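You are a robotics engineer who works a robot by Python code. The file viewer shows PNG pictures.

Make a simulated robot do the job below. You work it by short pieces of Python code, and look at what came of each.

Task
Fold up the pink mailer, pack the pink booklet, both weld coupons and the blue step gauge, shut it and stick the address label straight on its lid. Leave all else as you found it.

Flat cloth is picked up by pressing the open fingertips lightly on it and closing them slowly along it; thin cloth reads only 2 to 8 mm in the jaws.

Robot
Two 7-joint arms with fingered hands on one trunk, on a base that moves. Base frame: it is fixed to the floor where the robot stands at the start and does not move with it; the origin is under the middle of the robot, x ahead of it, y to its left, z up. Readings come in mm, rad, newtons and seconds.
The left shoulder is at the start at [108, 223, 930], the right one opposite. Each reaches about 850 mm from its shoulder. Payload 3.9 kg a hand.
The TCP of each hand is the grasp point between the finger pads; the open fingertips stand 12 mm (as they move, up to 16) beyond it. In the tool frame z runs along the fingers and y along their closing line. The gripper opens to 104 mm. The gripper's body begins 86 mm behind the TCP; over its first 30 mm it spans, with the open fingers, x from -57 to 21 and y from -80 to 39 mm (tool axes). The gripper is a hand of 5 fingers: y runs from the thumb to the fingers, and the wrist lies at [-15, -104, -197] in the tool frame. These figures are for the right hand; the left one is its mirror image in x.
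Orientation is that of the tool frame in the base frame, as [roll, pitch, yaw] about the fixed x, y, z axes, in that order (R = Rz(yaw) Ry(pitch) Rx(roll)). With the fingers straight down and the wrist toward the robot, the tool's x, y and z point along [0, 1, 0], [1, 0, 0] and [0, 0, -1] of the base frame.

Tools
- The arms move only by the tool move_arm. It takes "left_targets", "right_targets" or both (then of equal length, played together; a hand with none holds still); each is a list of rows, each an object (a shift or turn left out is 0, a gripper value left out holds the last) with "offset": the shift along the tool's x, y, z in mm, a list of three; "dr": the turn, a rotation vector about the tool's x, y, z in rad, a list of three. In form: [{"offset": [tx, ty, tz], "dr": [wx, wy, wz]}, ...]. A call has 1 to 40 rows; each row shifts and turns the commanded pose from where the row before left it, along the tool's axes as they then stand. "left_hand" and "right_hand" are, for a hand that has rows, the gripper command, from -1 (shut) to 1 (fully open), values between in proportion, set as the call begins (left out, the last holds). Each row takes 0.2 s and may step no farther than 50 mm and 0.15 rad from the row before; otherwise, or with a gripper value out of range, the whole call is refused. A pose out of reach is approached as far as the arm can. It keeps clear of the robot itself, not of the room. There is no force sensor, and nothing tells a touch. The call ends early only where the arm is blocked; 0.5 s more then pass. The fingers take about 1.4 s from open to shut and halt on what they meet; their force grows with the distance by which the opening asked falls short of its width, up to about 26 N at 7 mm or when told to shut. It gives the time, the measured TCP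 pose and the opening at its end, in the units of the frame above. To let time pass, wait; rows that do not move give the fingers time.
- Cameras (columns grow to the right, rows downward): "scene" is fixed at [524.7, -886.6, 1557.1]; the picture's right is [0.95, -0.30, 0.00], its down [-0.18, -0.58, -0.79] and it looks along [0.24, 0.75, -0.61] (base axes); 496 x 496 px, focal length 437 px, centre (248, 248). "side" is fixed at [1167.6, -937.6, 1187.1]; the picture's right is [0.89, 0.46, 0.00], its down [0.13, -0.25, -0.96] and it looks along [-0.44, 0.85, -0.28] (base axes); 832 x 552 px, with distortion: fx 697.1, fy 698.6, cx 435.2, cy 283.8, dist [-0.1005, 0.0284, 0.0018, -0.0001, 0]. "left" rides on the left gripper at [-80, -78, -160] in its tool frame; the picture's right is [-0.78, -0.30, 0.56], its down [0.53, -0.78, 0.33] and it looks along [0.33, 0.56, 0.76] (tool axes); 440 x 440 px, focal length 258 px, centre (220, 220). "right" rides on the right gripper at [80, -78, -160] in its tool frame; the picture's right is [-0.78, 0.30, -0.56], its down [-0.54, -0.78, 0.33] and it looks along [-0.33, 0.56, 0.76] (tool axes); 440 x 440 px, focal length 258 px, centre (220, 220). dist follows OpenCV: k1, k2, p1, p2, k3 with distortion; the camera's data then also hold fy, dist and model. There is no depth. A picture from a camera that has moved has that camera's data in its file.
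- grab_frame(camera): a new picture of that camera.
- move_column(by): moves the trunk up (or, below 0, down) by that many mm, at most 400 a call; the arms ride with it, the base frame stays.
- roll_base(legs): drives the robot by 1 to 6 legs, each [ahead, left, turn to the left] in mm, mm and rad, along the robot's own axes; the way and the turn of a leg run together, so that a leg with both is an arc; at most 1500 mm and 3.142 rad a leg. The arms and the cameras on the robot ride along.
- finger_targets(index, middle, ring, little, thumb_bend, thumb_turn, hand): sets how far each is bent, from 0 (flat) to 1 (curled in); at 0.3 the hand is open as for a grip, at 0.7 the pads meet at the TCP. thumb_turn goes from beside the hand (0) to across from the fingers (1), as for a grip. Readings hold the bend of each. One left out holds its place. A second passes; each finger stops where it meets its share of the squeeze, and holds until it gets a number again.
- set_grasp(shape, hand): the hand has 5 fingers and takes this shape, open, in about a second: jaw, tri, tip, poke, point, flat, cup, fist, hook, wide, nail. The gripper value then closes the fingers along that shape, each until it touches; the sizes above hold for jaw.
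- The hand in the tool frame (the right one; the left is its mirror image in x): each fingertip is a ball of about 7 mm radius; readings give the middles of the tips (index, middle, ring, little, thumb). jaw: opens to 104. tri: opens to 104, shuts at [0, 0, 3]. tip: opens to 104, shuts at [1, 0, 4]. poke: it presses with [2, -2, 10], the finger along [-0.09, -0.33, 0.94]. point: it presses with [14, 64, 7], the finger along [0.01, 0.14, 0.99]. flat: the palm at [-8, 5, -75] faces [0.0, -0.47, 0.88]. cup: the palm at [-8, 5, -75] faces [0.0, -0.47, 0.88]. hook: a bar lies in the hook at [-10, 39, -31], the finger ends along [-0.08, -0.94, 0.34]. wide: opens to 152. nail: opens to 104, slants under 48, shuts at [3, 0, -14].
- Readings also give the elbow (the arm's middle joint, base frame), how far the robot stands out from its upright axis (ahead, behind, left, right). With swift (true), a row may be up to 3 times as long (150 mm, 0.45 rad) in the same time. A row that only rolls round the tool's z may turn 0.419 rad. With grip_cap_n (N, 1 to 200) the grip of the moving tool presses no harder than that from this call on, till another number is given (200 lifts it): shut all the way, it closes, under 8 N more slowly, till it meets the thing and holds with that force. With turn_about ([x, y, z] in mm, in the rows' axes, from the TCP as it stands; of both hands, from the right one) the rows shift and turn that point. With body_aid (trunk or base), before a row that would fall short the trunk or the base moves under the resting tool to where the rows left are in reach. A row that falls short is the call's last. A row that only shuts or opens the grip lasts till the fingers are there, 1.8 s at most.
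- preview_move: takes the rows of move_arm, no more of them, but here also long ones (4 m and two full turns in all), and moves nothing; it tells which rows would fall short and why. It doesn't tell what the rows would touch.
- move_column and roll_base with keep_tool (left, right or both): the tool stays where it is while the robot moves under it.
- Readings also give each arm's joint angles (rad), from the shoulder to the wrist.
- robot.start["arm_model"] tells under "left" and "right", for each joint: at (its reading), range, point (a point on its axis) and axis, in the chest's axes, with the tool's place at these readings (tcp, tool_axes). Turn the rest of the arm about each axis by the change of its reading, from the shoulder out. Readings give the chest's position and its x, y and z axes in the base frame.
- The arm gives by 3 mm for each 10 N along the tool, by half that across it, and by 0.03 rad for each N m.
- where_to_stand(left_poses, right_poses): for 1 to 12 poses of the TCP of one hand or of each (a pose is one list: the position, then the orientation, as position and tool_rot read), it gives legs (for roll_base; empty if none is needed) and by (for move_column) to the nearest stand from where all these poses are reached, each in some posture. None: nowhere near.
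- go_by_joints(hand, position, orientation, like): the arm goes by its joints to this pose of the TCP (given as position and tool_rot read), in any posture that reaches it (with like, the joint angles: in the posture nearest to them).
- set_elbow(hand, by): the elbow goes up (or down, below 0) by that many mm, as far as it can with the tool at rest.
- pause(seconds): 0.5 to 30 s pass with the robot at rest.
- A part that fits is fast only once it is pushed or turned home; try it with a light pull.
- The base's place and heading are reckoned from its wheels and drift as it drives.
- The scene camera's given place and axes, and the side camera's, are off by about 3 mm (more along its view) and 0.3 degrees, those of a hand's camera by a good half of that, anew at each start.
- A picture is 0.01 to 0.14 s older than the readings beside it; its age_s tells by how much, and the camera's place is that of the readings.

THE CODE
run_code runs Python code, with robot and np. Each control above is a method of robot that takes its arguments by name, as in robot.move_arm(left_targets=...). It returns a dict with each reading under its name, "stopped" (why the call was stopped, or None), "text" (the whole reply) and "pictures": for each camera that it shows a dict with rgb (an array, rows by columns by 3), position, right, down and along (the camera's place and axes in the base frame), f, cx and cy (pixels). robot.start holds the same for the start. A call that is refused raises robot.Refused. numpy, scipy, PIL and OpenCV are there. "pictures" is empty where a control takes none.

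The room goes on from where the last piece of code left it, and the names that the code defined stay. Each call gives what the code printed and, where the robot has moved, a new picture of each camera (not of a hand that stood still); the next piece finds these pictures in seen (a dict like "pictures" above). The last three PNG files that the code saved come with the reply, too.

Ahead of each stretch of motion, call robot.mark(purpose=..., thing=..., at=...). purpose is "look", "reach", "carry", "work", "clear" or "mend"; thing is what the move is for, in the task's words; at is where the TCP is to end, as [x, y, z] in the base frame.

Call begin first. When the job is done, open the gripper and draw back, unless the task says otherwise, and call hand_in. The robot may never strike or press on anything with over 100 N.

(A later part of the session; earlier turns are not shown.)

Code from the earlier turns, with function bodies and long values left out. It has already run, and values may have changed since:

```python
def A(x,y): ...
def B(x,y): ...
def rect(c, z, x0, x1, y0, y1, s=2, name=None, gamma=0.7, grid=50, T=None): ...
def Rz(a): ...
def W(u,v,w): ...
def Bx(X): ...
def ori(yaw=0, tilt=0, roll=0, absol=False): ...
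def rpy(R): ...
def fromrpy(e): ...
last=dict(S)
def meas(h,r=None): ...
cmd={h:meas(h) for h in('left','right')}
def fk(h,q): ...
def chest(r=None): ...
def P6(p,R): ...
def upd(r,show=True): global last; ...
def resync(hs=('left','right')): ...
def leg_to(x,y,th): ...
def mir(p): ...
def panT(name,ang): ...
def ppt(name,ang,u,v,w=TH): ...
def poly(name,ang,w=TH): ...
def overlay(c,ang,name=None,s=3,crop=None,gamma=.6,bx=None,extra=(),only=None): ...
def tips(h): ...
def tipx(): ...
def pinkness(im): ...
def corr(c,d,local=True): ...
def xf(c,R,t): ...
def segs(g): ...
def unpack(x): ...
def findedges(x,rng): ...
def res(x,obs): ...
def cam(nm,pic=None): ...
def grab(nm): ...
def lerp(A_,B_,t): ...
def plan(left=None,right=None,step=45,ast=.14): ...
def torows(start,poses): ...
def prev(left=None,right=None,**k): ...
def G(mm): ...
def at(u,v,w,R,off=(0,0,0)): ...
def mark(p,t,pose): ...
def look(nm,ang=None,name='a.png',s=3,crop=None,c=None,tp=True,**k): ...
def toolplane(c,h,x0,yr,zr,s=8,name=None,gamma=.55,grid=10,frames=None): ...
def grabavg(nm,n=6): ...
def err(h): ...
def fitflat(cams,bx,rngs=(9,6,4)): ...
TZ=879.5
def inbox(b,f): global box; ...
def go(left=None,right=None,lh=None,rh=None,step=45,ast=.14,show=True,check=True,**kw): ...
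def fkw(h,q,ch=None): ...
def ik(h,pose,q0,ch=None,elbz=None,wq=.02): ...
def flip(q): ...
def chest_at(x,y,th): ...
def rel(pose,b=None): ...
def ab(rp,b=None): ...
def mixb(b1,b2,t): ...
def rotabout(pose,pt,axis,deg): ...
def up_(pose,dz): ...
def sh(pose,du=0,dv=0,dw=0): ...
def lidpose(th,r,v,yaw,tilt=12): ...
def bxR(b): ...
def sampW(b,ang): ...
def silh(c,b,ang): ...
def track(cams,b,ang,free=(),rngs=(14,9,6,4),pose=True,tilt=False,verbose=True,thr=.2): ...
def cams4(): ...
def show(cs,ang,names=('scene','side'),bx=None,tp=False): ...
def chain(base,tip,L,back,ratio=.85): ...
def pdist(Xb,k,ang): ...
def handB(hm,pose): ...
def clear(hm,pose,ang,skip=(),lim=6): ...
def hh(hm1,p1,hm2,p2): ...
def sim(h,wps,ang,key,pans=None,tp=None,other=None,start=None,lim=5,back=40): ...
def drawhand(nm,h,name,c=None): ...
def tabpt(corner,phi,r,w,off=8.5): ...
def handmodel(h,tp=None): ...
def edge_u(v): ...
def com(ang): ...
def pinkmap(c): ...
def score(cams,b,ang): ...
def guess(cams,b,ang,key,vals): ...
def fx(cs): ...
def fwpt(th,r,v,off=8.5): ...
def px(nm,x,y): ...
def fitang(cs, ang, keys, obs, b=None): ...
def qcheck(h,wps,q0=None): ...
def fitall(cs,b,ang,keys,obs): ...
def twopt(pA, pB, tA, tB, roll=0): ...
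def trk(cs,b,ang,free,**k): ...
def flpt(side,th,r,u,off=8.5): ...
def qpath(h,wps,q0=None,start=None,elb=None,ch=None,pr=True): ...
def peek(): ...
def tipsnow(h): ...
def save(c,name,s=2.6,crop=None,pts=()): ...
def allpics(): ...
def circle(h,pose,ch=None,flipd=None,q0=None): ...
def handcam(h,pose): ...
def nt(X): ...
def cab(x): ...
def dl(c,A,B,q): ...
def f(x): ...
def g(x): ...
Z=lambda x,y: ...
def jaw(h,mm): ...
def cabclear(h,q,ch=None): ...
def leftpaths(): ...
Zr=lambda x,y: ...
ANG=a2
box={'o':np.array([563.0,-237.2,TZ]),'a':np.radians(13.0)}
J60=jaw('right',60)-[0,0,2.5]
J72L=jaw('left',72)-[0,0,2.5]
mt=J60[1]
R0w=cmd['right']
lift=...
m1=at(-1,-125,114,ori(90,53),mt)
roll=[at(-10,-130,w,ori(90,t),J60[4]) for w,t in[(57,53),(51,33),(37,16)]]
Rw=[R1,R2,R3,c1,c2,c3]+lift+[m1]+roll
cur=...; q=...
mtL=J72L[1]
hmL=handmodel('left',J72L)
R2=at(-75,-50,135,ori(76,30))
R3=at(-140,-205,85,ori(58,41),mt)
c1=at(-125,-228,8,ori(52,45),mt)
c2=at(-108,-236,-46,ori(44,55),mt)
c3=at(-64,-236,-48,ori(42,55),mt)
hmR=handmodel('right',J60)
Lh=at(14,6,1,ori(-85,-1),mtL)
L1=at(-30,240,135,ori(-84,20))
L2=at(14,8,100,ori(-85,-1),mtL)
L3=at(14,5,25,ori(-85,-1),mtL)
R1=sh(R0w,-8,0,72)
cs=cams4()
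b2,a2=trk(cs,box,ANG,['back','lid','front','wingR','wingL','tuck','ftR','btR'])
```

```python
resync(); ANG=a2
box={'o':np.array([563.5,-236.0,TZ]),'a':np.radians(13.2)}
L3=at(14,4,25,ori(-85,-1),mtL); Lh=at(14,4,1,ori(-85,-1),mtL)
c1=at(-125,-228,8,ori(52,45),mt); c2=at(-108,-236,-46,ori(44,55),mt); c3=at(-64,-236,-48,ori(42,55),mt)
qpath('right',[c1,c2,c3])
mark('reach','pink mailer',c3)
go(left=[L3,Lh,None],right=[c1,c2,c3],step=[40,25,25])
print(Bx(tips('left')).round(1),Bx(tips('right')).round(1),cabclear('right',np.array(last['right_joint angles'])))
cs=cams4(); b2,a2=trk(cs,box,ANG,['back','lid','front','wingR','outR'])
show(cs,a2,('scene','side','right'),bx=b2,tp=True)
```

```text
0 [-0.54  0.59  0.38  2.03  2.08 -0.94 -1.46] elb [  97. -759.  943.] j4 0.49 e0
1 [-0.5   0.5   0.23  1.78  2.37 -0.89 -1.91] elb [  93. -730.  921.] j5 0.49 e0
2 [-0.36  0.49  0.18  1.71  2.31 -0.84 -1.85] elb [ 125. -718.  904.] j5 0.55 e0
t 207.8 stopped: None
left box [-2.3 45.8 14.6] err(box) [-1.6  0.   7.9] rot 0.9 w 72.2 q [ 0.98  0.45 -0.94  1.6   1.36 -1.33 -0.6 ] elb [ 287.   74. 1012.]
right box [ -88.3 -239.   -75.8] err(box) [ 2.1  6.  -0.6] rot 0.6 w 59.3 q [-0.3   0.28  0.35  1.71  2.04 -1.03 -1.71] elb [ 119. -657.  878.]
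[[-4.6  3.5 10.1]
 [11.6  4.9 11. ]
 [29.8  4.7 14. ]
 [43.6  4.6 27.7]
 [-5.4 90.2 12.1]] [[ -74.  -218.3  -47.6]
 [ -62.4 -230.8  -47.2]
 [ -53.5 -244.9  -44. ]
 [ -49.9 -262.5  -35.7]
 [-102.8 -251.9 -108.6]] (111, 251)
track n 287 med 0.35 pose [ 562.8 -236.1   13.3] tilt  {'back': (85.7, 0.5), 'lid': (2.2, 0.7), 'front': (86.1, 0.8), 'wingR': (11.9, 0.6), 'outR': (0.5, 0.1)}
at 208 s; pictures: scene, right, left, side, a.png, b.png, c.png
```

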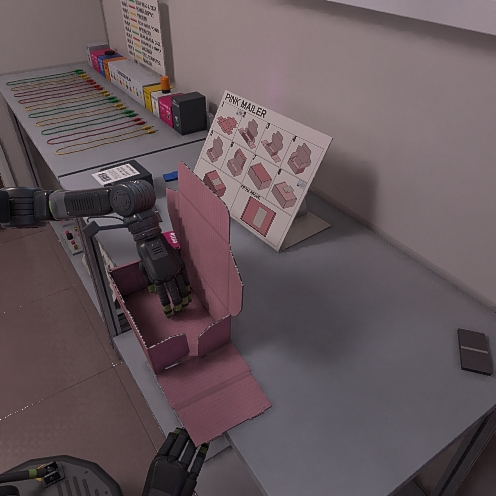

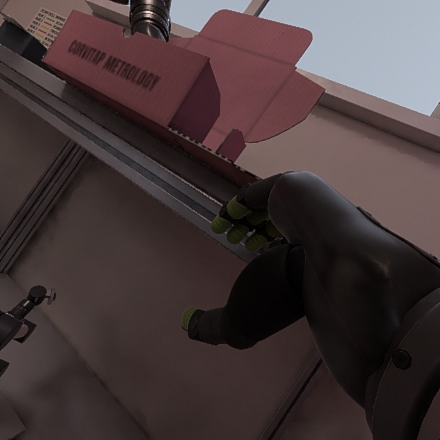

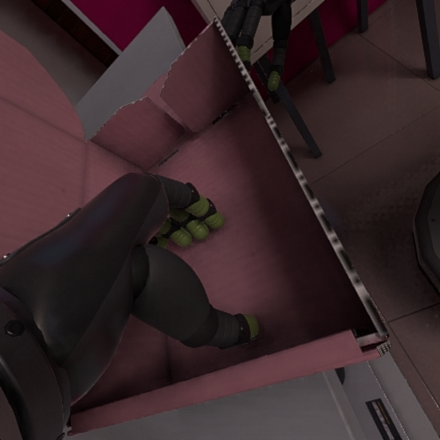

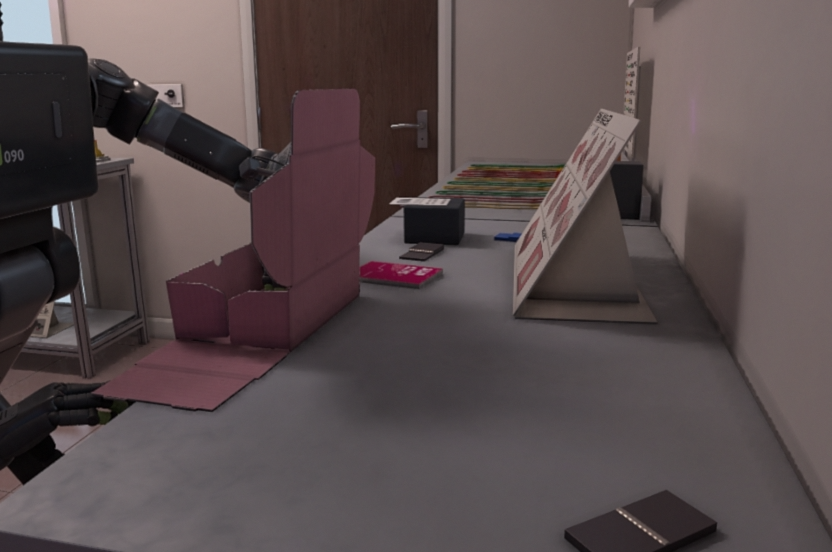

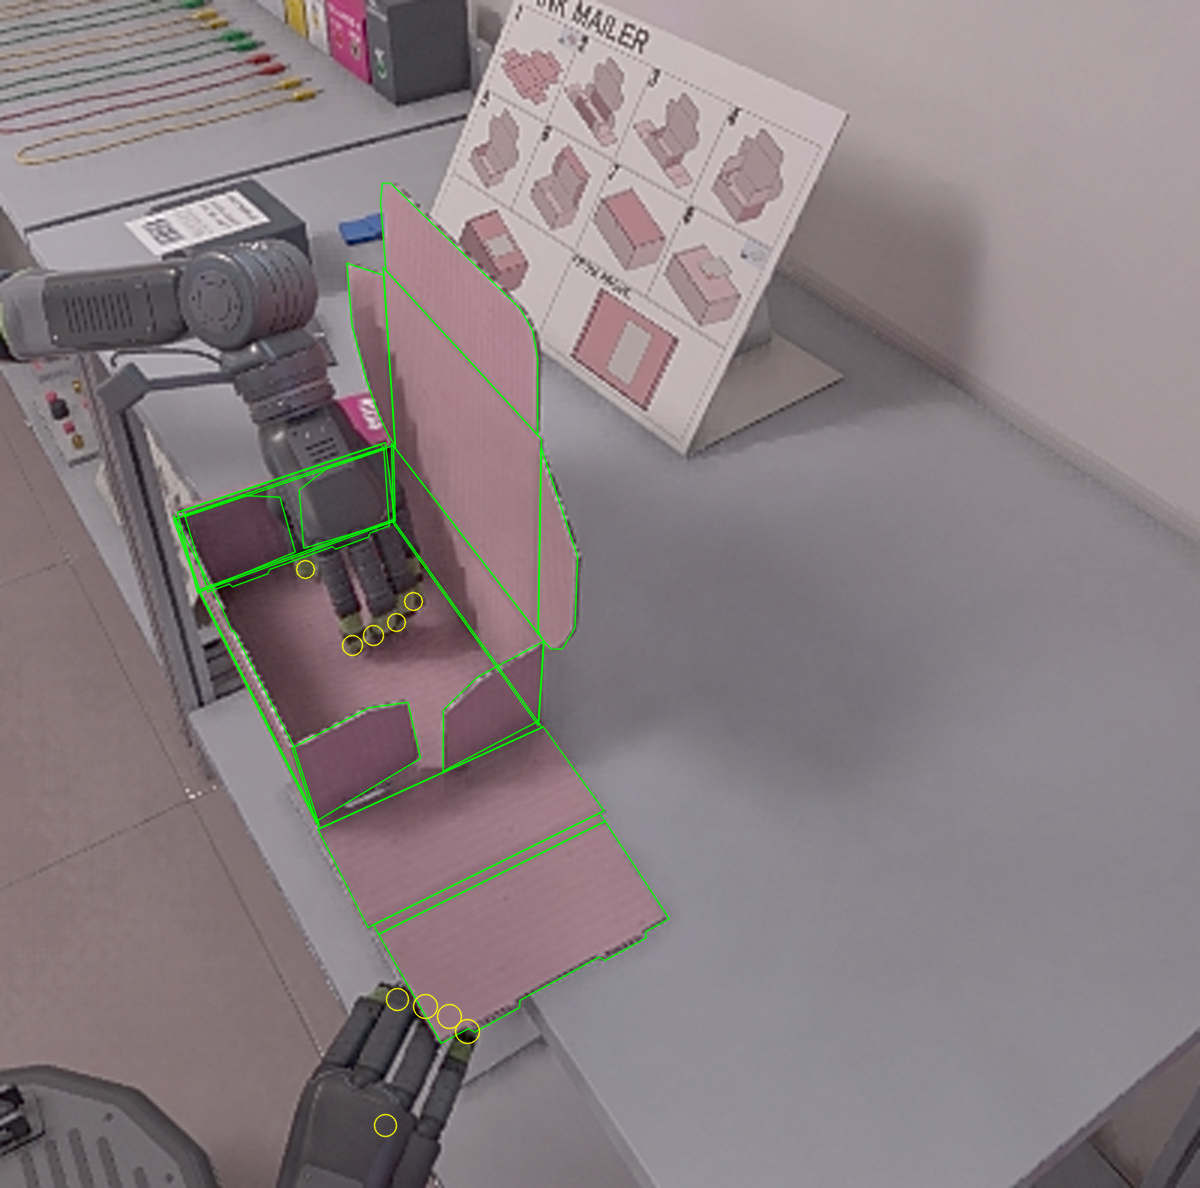

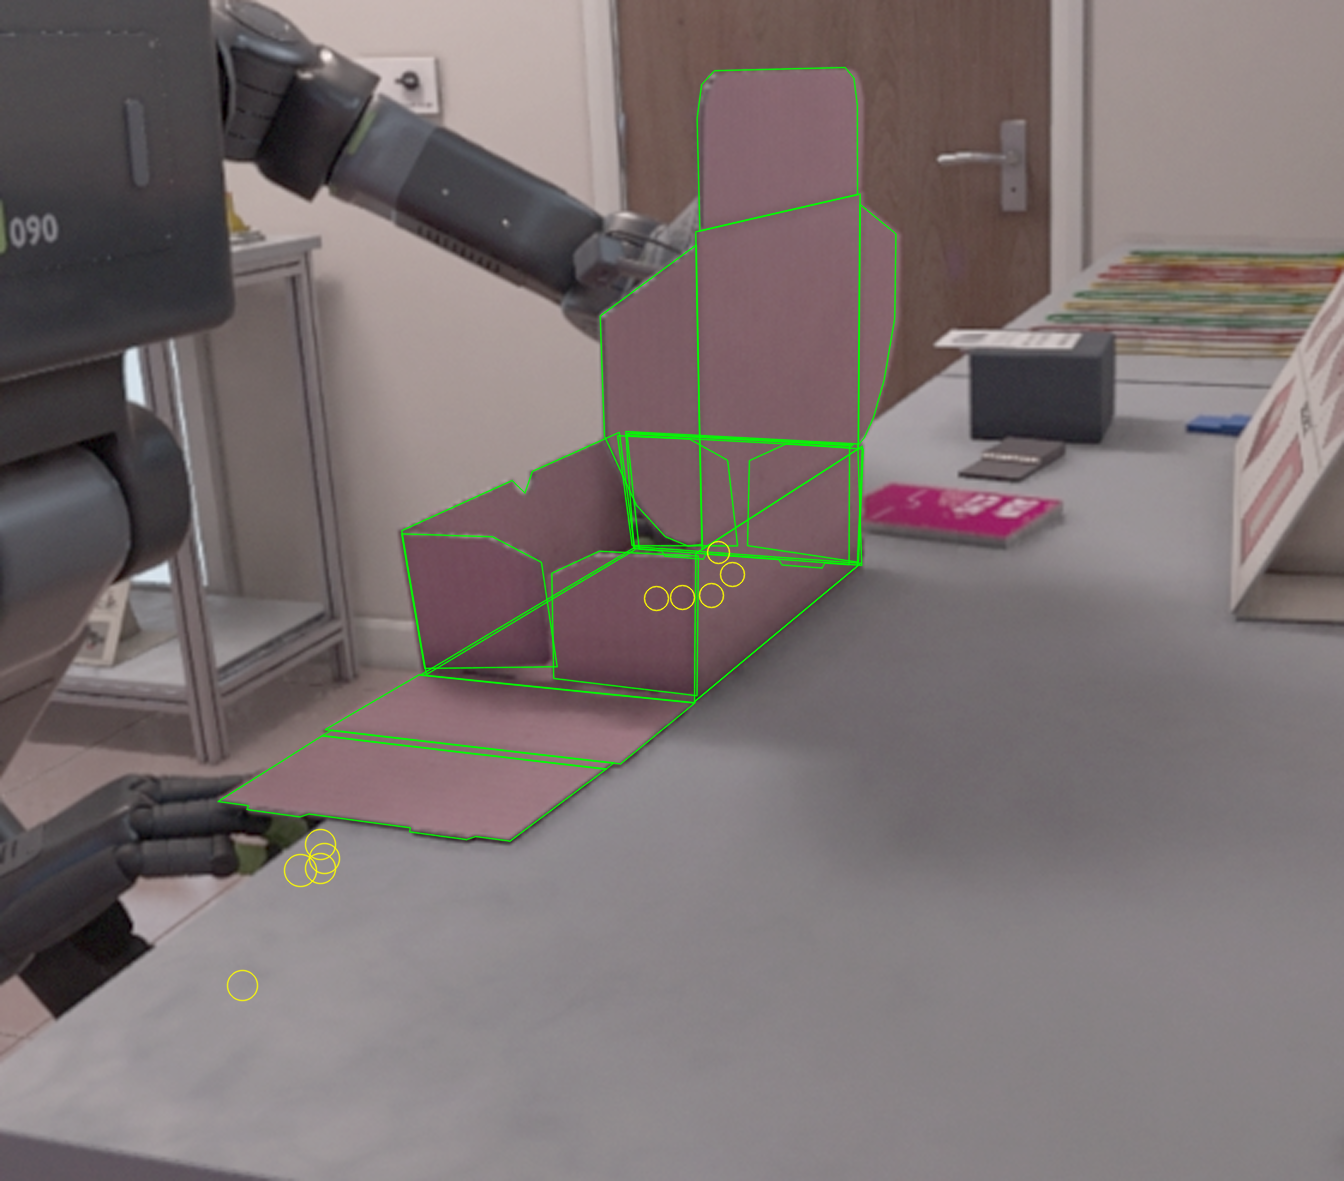

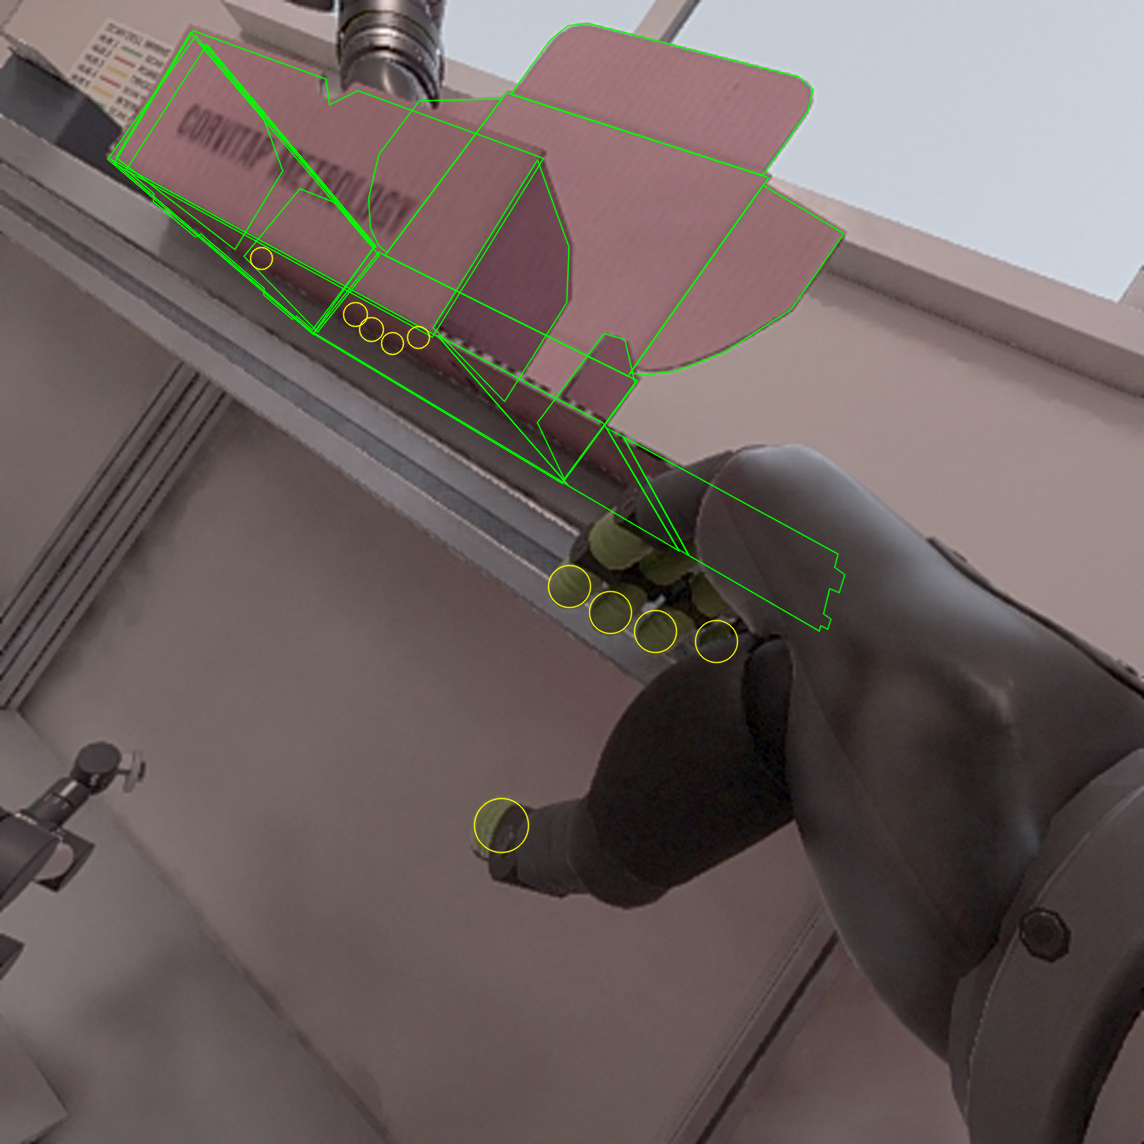

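```python
import ast as _a
def truecmd(h,apply=True):
    t=robot.preview_move(**{h+'_targets':[{'offset':[0,0,0]}]})['text']
    P=np.array(_a.literal_eval(t.split(h+' fingertips at the last pose, as now bent (base frame): ')[1].split('\n')[0]))
    p=(P-np.array(last[h+'_fingertips'])@cmd[h][1].T).mean(0)
    print(h,'true cmd - mine',((p-cmd[h][0])@Rz(box['a'])).round(1))
    if apply: cmd[h]=(p,cmd[h][1])
truecmd('left');truecmd('right')
lift=[at(*flpt('R',th,r,u,o),ori(y,t),mt) for th,r,u,y,t,o in[(0,116,-61,41,56,22),(15,114,-57,43,57,20),(30,112,-48,50,56,16),(45,112,-34,62,55,13),(60,112,-16,76,54,10),(75,112,-3,88,53,9)]]
q,o=qpath('right',lift,pr=True)
a_=sim('right',lift,ANG,'outR',pans=['outR','rimR','inR'],tp=J60)
print(clear(handmodel('left'),cmd['left'],ANG))
```

```text
left true cmd - mine [-1.3  1.4  1.7]
right true cmd - mine [1.4 4.4 0.5]
0 [-0.31  0.29  0.37  1.79  2.03 -0.99 -1.62] elb [ 115. -662.  878.] j2 0.69 e0
1 [-0.29  0.32  0.39  1.84  2.01 -1.01 -1.53] elb [ 125. -668.  879.] j4 0.67 e0
2 [-0.19  0.37  0.4   1.85  1.96 -1.12 -1.38] elb [ 160. -675.  878.] j4 0.66 e0
3 [ 0.02  0.42  0.36  1.75  1.94 -1.33 -1.28] elb [ 224. -675.  881.] j6 0.68 e0
4 [ 0.28  0.41  0.26  1.56  1.93 -1.57 -1.23] elb [ 300. -654.  894.] j6 0.44 e0
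5 [ 0.5   0.36  0.18  1.37  1.89 -1.77 -1.23] elb [ 357. -623.  915.] j6 0.24 e0
0 outR 11.0 (np.float64(0.8), 'inR', 'middle1') {} 
1 outR 24.5 (np.float64(0.8), 'inR', 'middle1') {} 
2 outR 37.5 (np.float64(0.6), 'inR', 'middle1') {} 
3 outR 49.5 (np.float64(0.2), 'inR', 'index2') {} 
4 outR 63.0 (np.float64(0.2), 'inR', 'middle2') {} 
5 outR 76.5 (np.float64(0.7), 'inR', 'middle2') {} 
{'base': (-6.0, 'index3'), 'table': (-4.0, 'index3')}
at 208 s; pictures: scene, side
```

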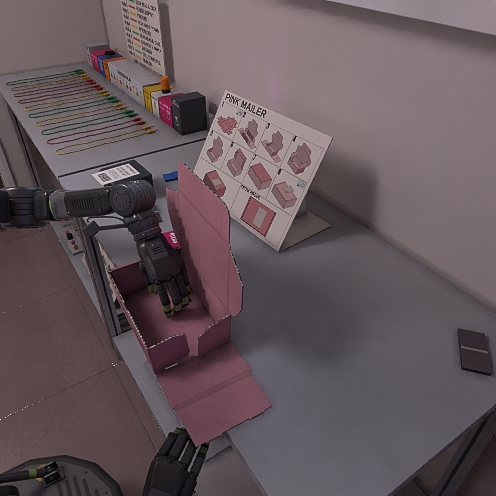

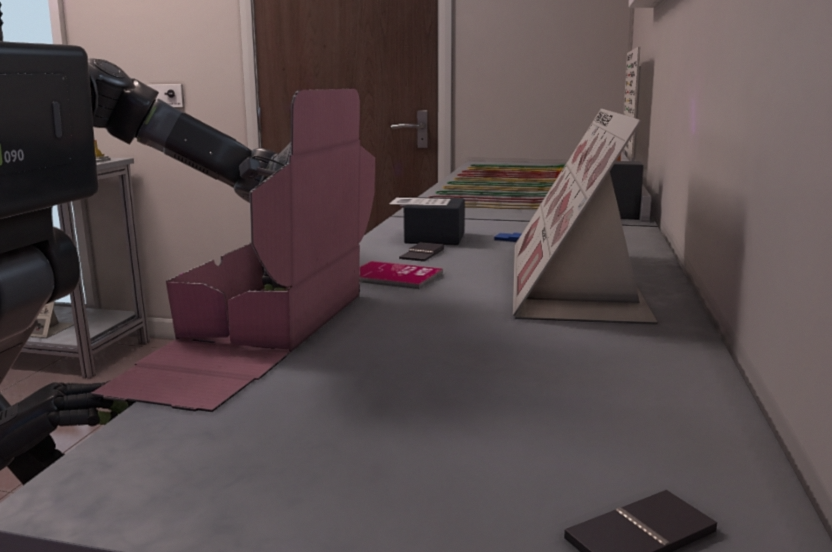

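```python
def edgepts(k,ang,step=3):
    P=poly(k,ang,1); return np.concatenate([np.linspace(P[i-1],P[i],max(2,int(np.linalg.norm(P[i]-P[i-1])/step))) for i in range(len(P))])
def pgap(k1,k2,ang):
    A=edgepts(k1,ang); d=pdist(A,k2,ang)-1; B=edgepts(k2,ang); d2=pdist(B,k1,ang)-1
    return (round(d.min(),1),A[d.argmin()].round(0)) if d.min()<d2.min() else (round(d2.min(),1),B[d2.argmin()].round(0))
ANG=a2
for th in range(30,95,6): print(th,pgap('inR','wingR',{**ANG,'outR':th}),pgap('outR','wingR',{**ANG,'outR':th}),pgap('outR','btR',{**ANG,'outR':th})[0])
b3,a3=track([cs['side'],cs['scene'],cs['left'],cs['right']],box,ANG,free=['back','lid','front','wingR','tuck'])
for th in range(50,90,6): print(th,pgap('inR','wingR',{**a3,'outR':th}))
```

```text
30 (np.float64(72.0), array([  75., -194.,   43.])) (np.float64(67.9), array([  78., -137.,   91.])) 2.4
36 (np.float64(63.4), array([  75., -189.,   51.])) (np.float64(61.3), array([  78., -137.,   91.])) 1.5
42 (np.float64(54.6), array([  75., -183.,   58.])) (np.float64(53.9), array([  78., -137.,   91.])) 0.5
48 (np.float64(44.9), array([  75., -157.,  112.])) (np.float64(46.0), array([  78., -172.,   59.])) -0.6
54 (np.float64(33.5), array([  75., -157.,  112.])) (np.float64(37.9), array([  78., -137.,   91.])) -1.7
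60 (np.float64(21.8), array([  75., -157.,  112.])) (np.float64(30.0), array([  78., -137.,   91.])) -1.9
66 (np.float64(6.5), array([  72., -177.,  148.])) (np.float64(22.5), array([  78., -137.,   91.])) -1.9
72 (np.float64(-1.0), array([  74., -156.,  111.])) (np.float64(16.1), array([  78., -144.,   75.])) -1.9
78 (np.float64(1.0), array([  74., -141.,   96.])) (np.float64(10.5), array([  78., -137.,   77.])) -1.9
84 (np.float64(2.6), array([  79., -131.,   88.])) (np.float64(5.8), array([  78., -129.,   78.])) -2.0
90 (np.float64(4.3), array([  75., -121.,   86.])) (np.float64(2.7), array([  78., -121.,   78.])) -1.8
track n 476 med 0.44 pose [ 563.9 -236.4   13.1] tilt  {'back': (86.7, 0.4), 'lid': (1.3, 0.7), 'front': (85.8, 0.3), 'wingR': (11.3, 0.7), 'tuck': (-0.4, 0.9)}
50 (np.float64(41.1), array([  74., -157.,  112.]))
56 (np.float64(29.6), array([  74., -157.,  112.]))
62 (np.float64(17.3), array([  71., -177.,  148.]))
68 (np.float64(0.9), array([  71., -177.,  148.]))
74 (np.float64(-1.3), array([  74., -151.,  107.]))
80 (np.float64(0.4), array([  75., -136.,   90.]))
86 (np.float64(1.8), array([  79., -127.,   86.]))
at 208 s; pictures: none, as the robot has not moved
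```

```python
mark('work','pink mailer',lift[-1])
Lh=at(13,4,-1,ori(-85,-1),mtL)
go(left=[Lh],right=lift,step=[16,20,22,22,20,15],ast=.1)
print(Bx(tips('left')).round(1),Bx(tips('right')).round(1),cabclear('right',np.array(last['right_joint angles'])))
cs=cams4(); b2,a2=trk(cs,box,{**ANG,'outR':75},['back','lid','front','wingR','outR','inR'])
show(cs,a2,('scene','side','left'),bx=b2,tp=True)
```

```text
t 211.3 stopped: None
left box [ 1.6 44.7 14.8] err(box) [ 3.3 -1.1 10.1] rot 1.5 w 72.2 q [ 0.98  0.45 -0.93  1.6   1.36 -1.32 -0.6 ] elb [ 287.   74. 1012.]
right box [ -14.2 -187.8   81. ] err(box) [ 0.8 -3.5  0.4] rot 0.4 w 57.6 q [ 0.48  0.58 -0.09  1.38  2.15 -1.56 -1.34] elb [ 356. -684.  939.]
[[-0.7  2.3 10.7]
 [16.5  1.6 12.6]
 [33.7  3.6 14.7]
 [47.4  3.6 28.5]
 [-2.2 89.5 12.7]] [[ -19.2 -162.1  108.2]
 [  -2.4 -167.4  104.8]
 [  14.2 -165.7  112. ]
 [  29.4 -175.   120.8]
 [ -14.9 -208.6   49. ]] (117, 237)
track n 207 med 0.28 pose [ 566.3 -233.    14.7] tilt  {'back': (83.6, 0.6), 'lid': (-6.1, 0.8), 'front': (84.8, 1.4), 'wingR': (24.1, 0.9), 'outR': (75.4, 0.8), 'inR': (-12.3, 1.5)}
at 211 s; pictures: scene, right, left, side, a.png, b.png, c.png
```

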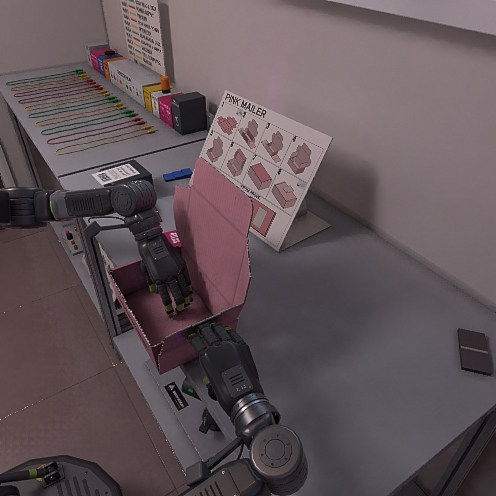

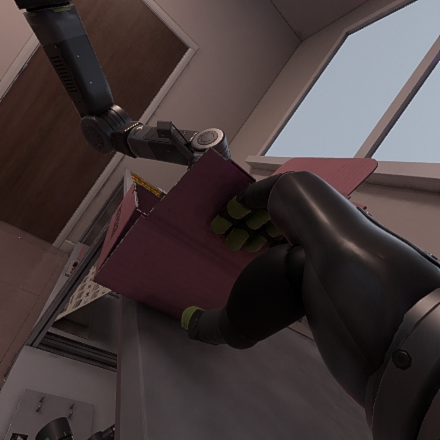

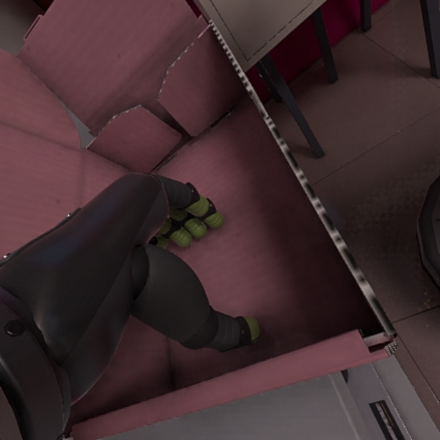

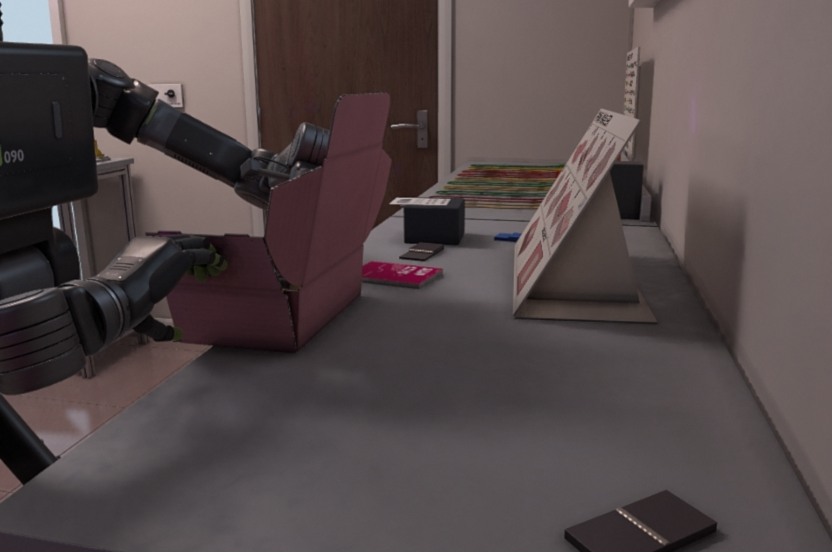

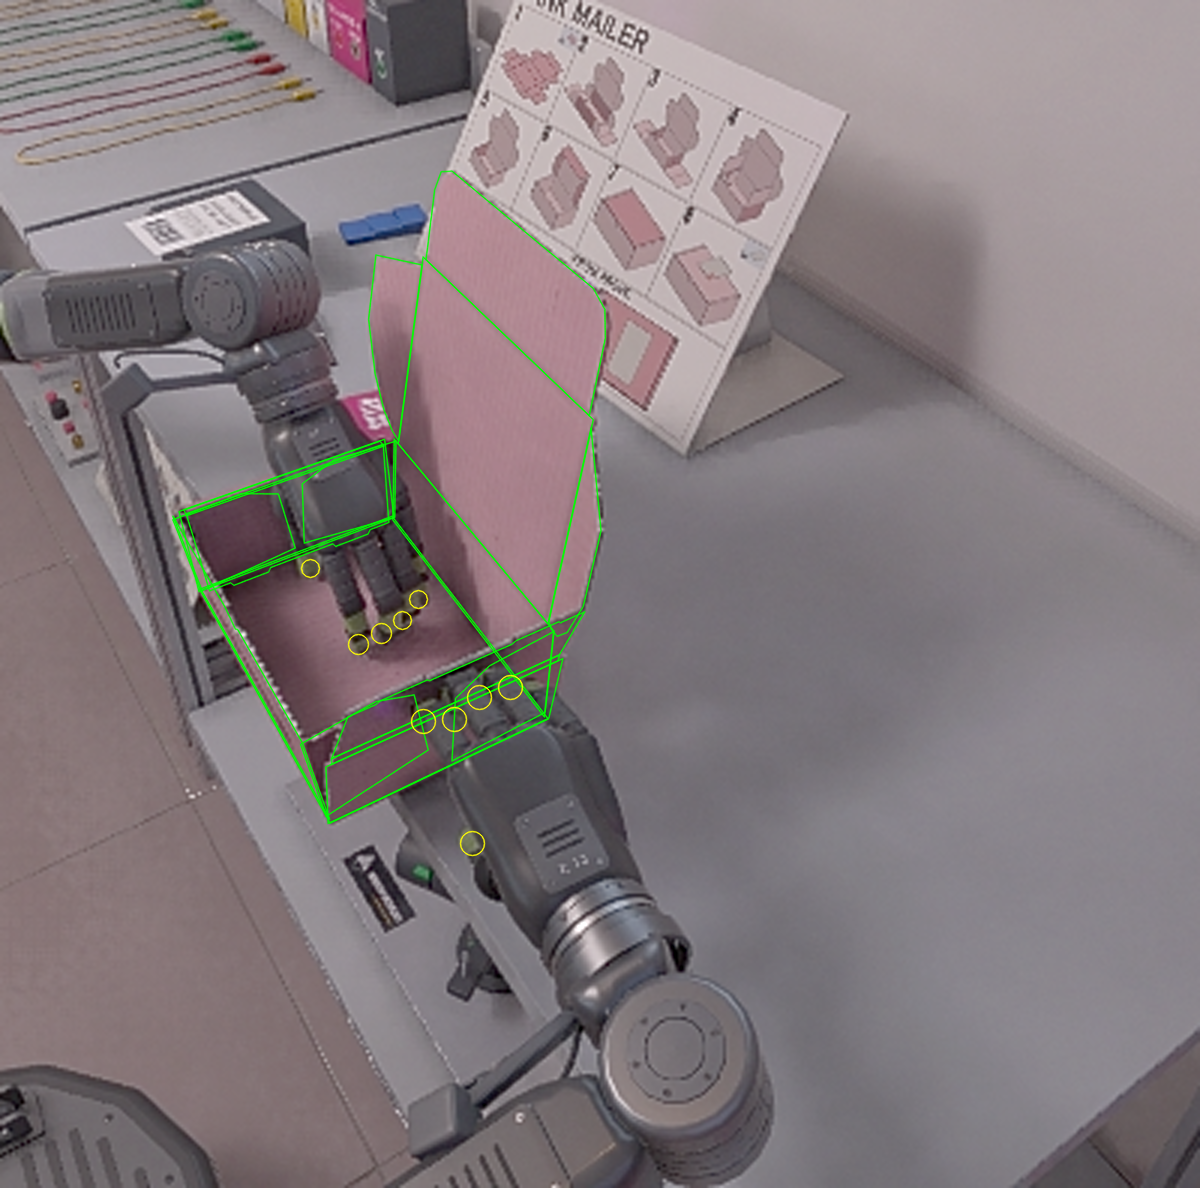

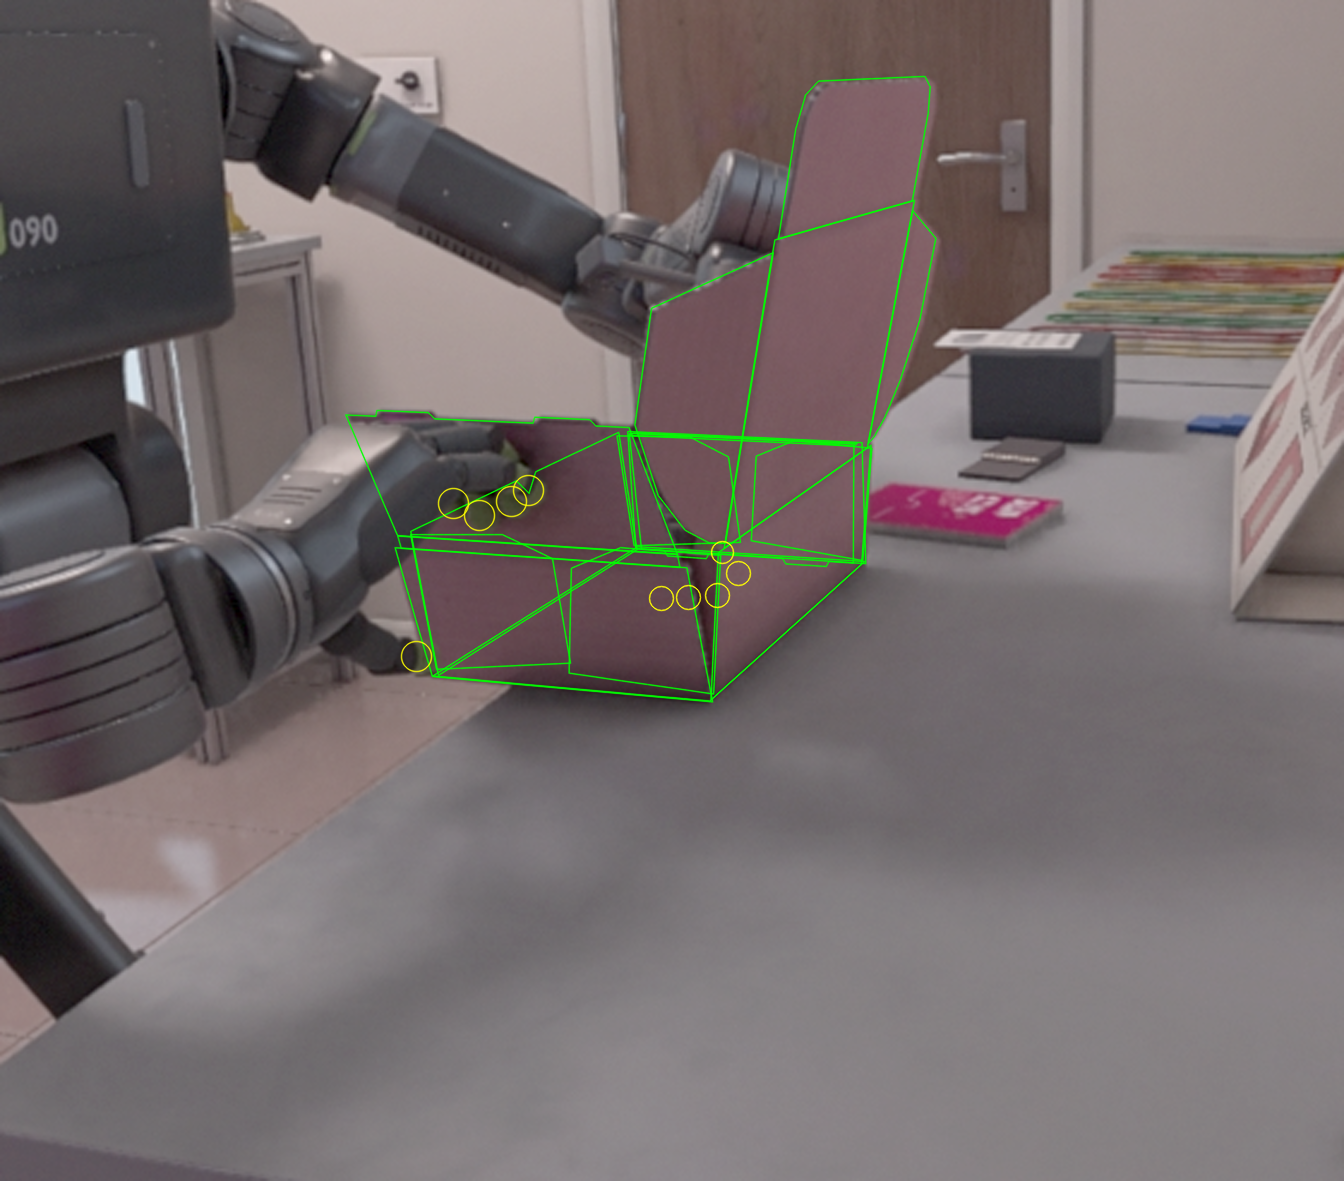

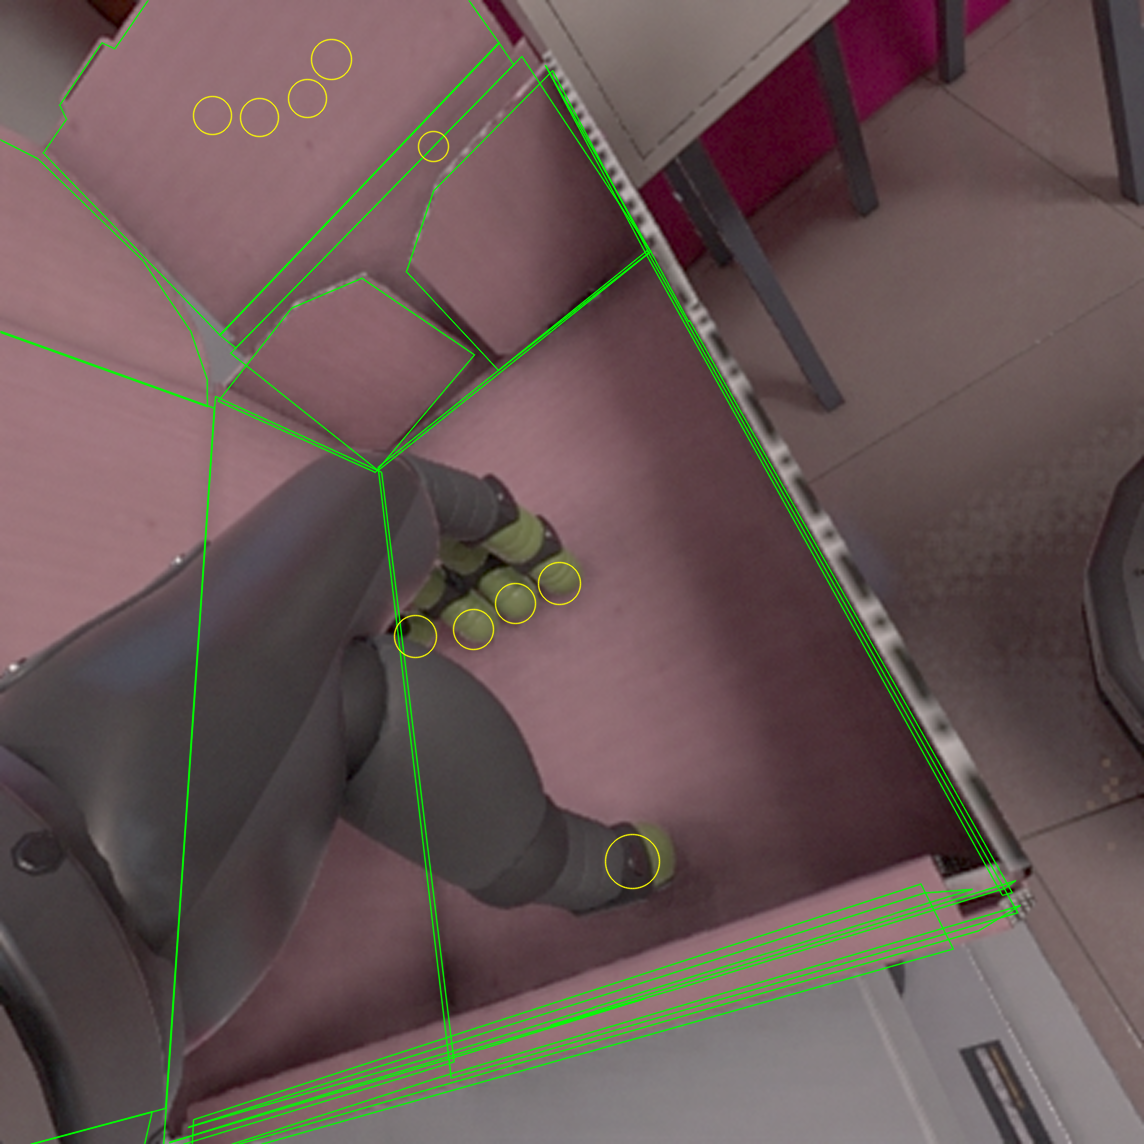

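```python
overlay(cs['left'],None,'a.png',7,(0,20,130,190),gamma=.55)
overlay(cs['side'],None,'b.png',9,(230,170,330,300),gamma=.5)
overlay(cs['scene'],None,'c.png',11,(190,260,280,360),gamma=.55)
b3,a3=track([cs['side'],cs['scene'],cs['left'],cs['right']],b2,a2,free=['back','lid','front','wingR','tuck','outR','rimR','inR'])
print(pgap('inR','wingR',a3),poly('wingR',a3,1).round(0),poly('inR',a3,1).round(0)[[0,-1,-2]],poly('inR',a3,1).round(0)[:2])
```

```text
track n 337 med 0.34 pose [ 565.3 -233.6   14.7] tilt  {'back': (82.6, 0.5), 'lid': (-5.3, 0.8), 'front': (86.2, 0.2), 'wingR': (24.5, 0.8), 'tuck': (2.2, 1.3), 'outR': (74.2, 1.1), 'rimR': (2.3, 13.8), 'inR': (-12.2, 13.6)}
(np.float64(2.9), array([  75., -154.,  114.])) [[  88. -110.   80.]
 [  84. -120.   83.]
 [  79. -135.   93.]
 [  75. -154.  114.]
 [  75. -172.  151.]
 [  87. -172.  203.]
 [ 120. -110.  220.]] [[ -75. -143.   82.]
 [  75. -143.   82.]
 [  72. -176.  151.]] [[ -75. -143.   82.]
 [ -72. -176.  151.]]
at 211 s; pictures: a.png, b.png, c.png
```

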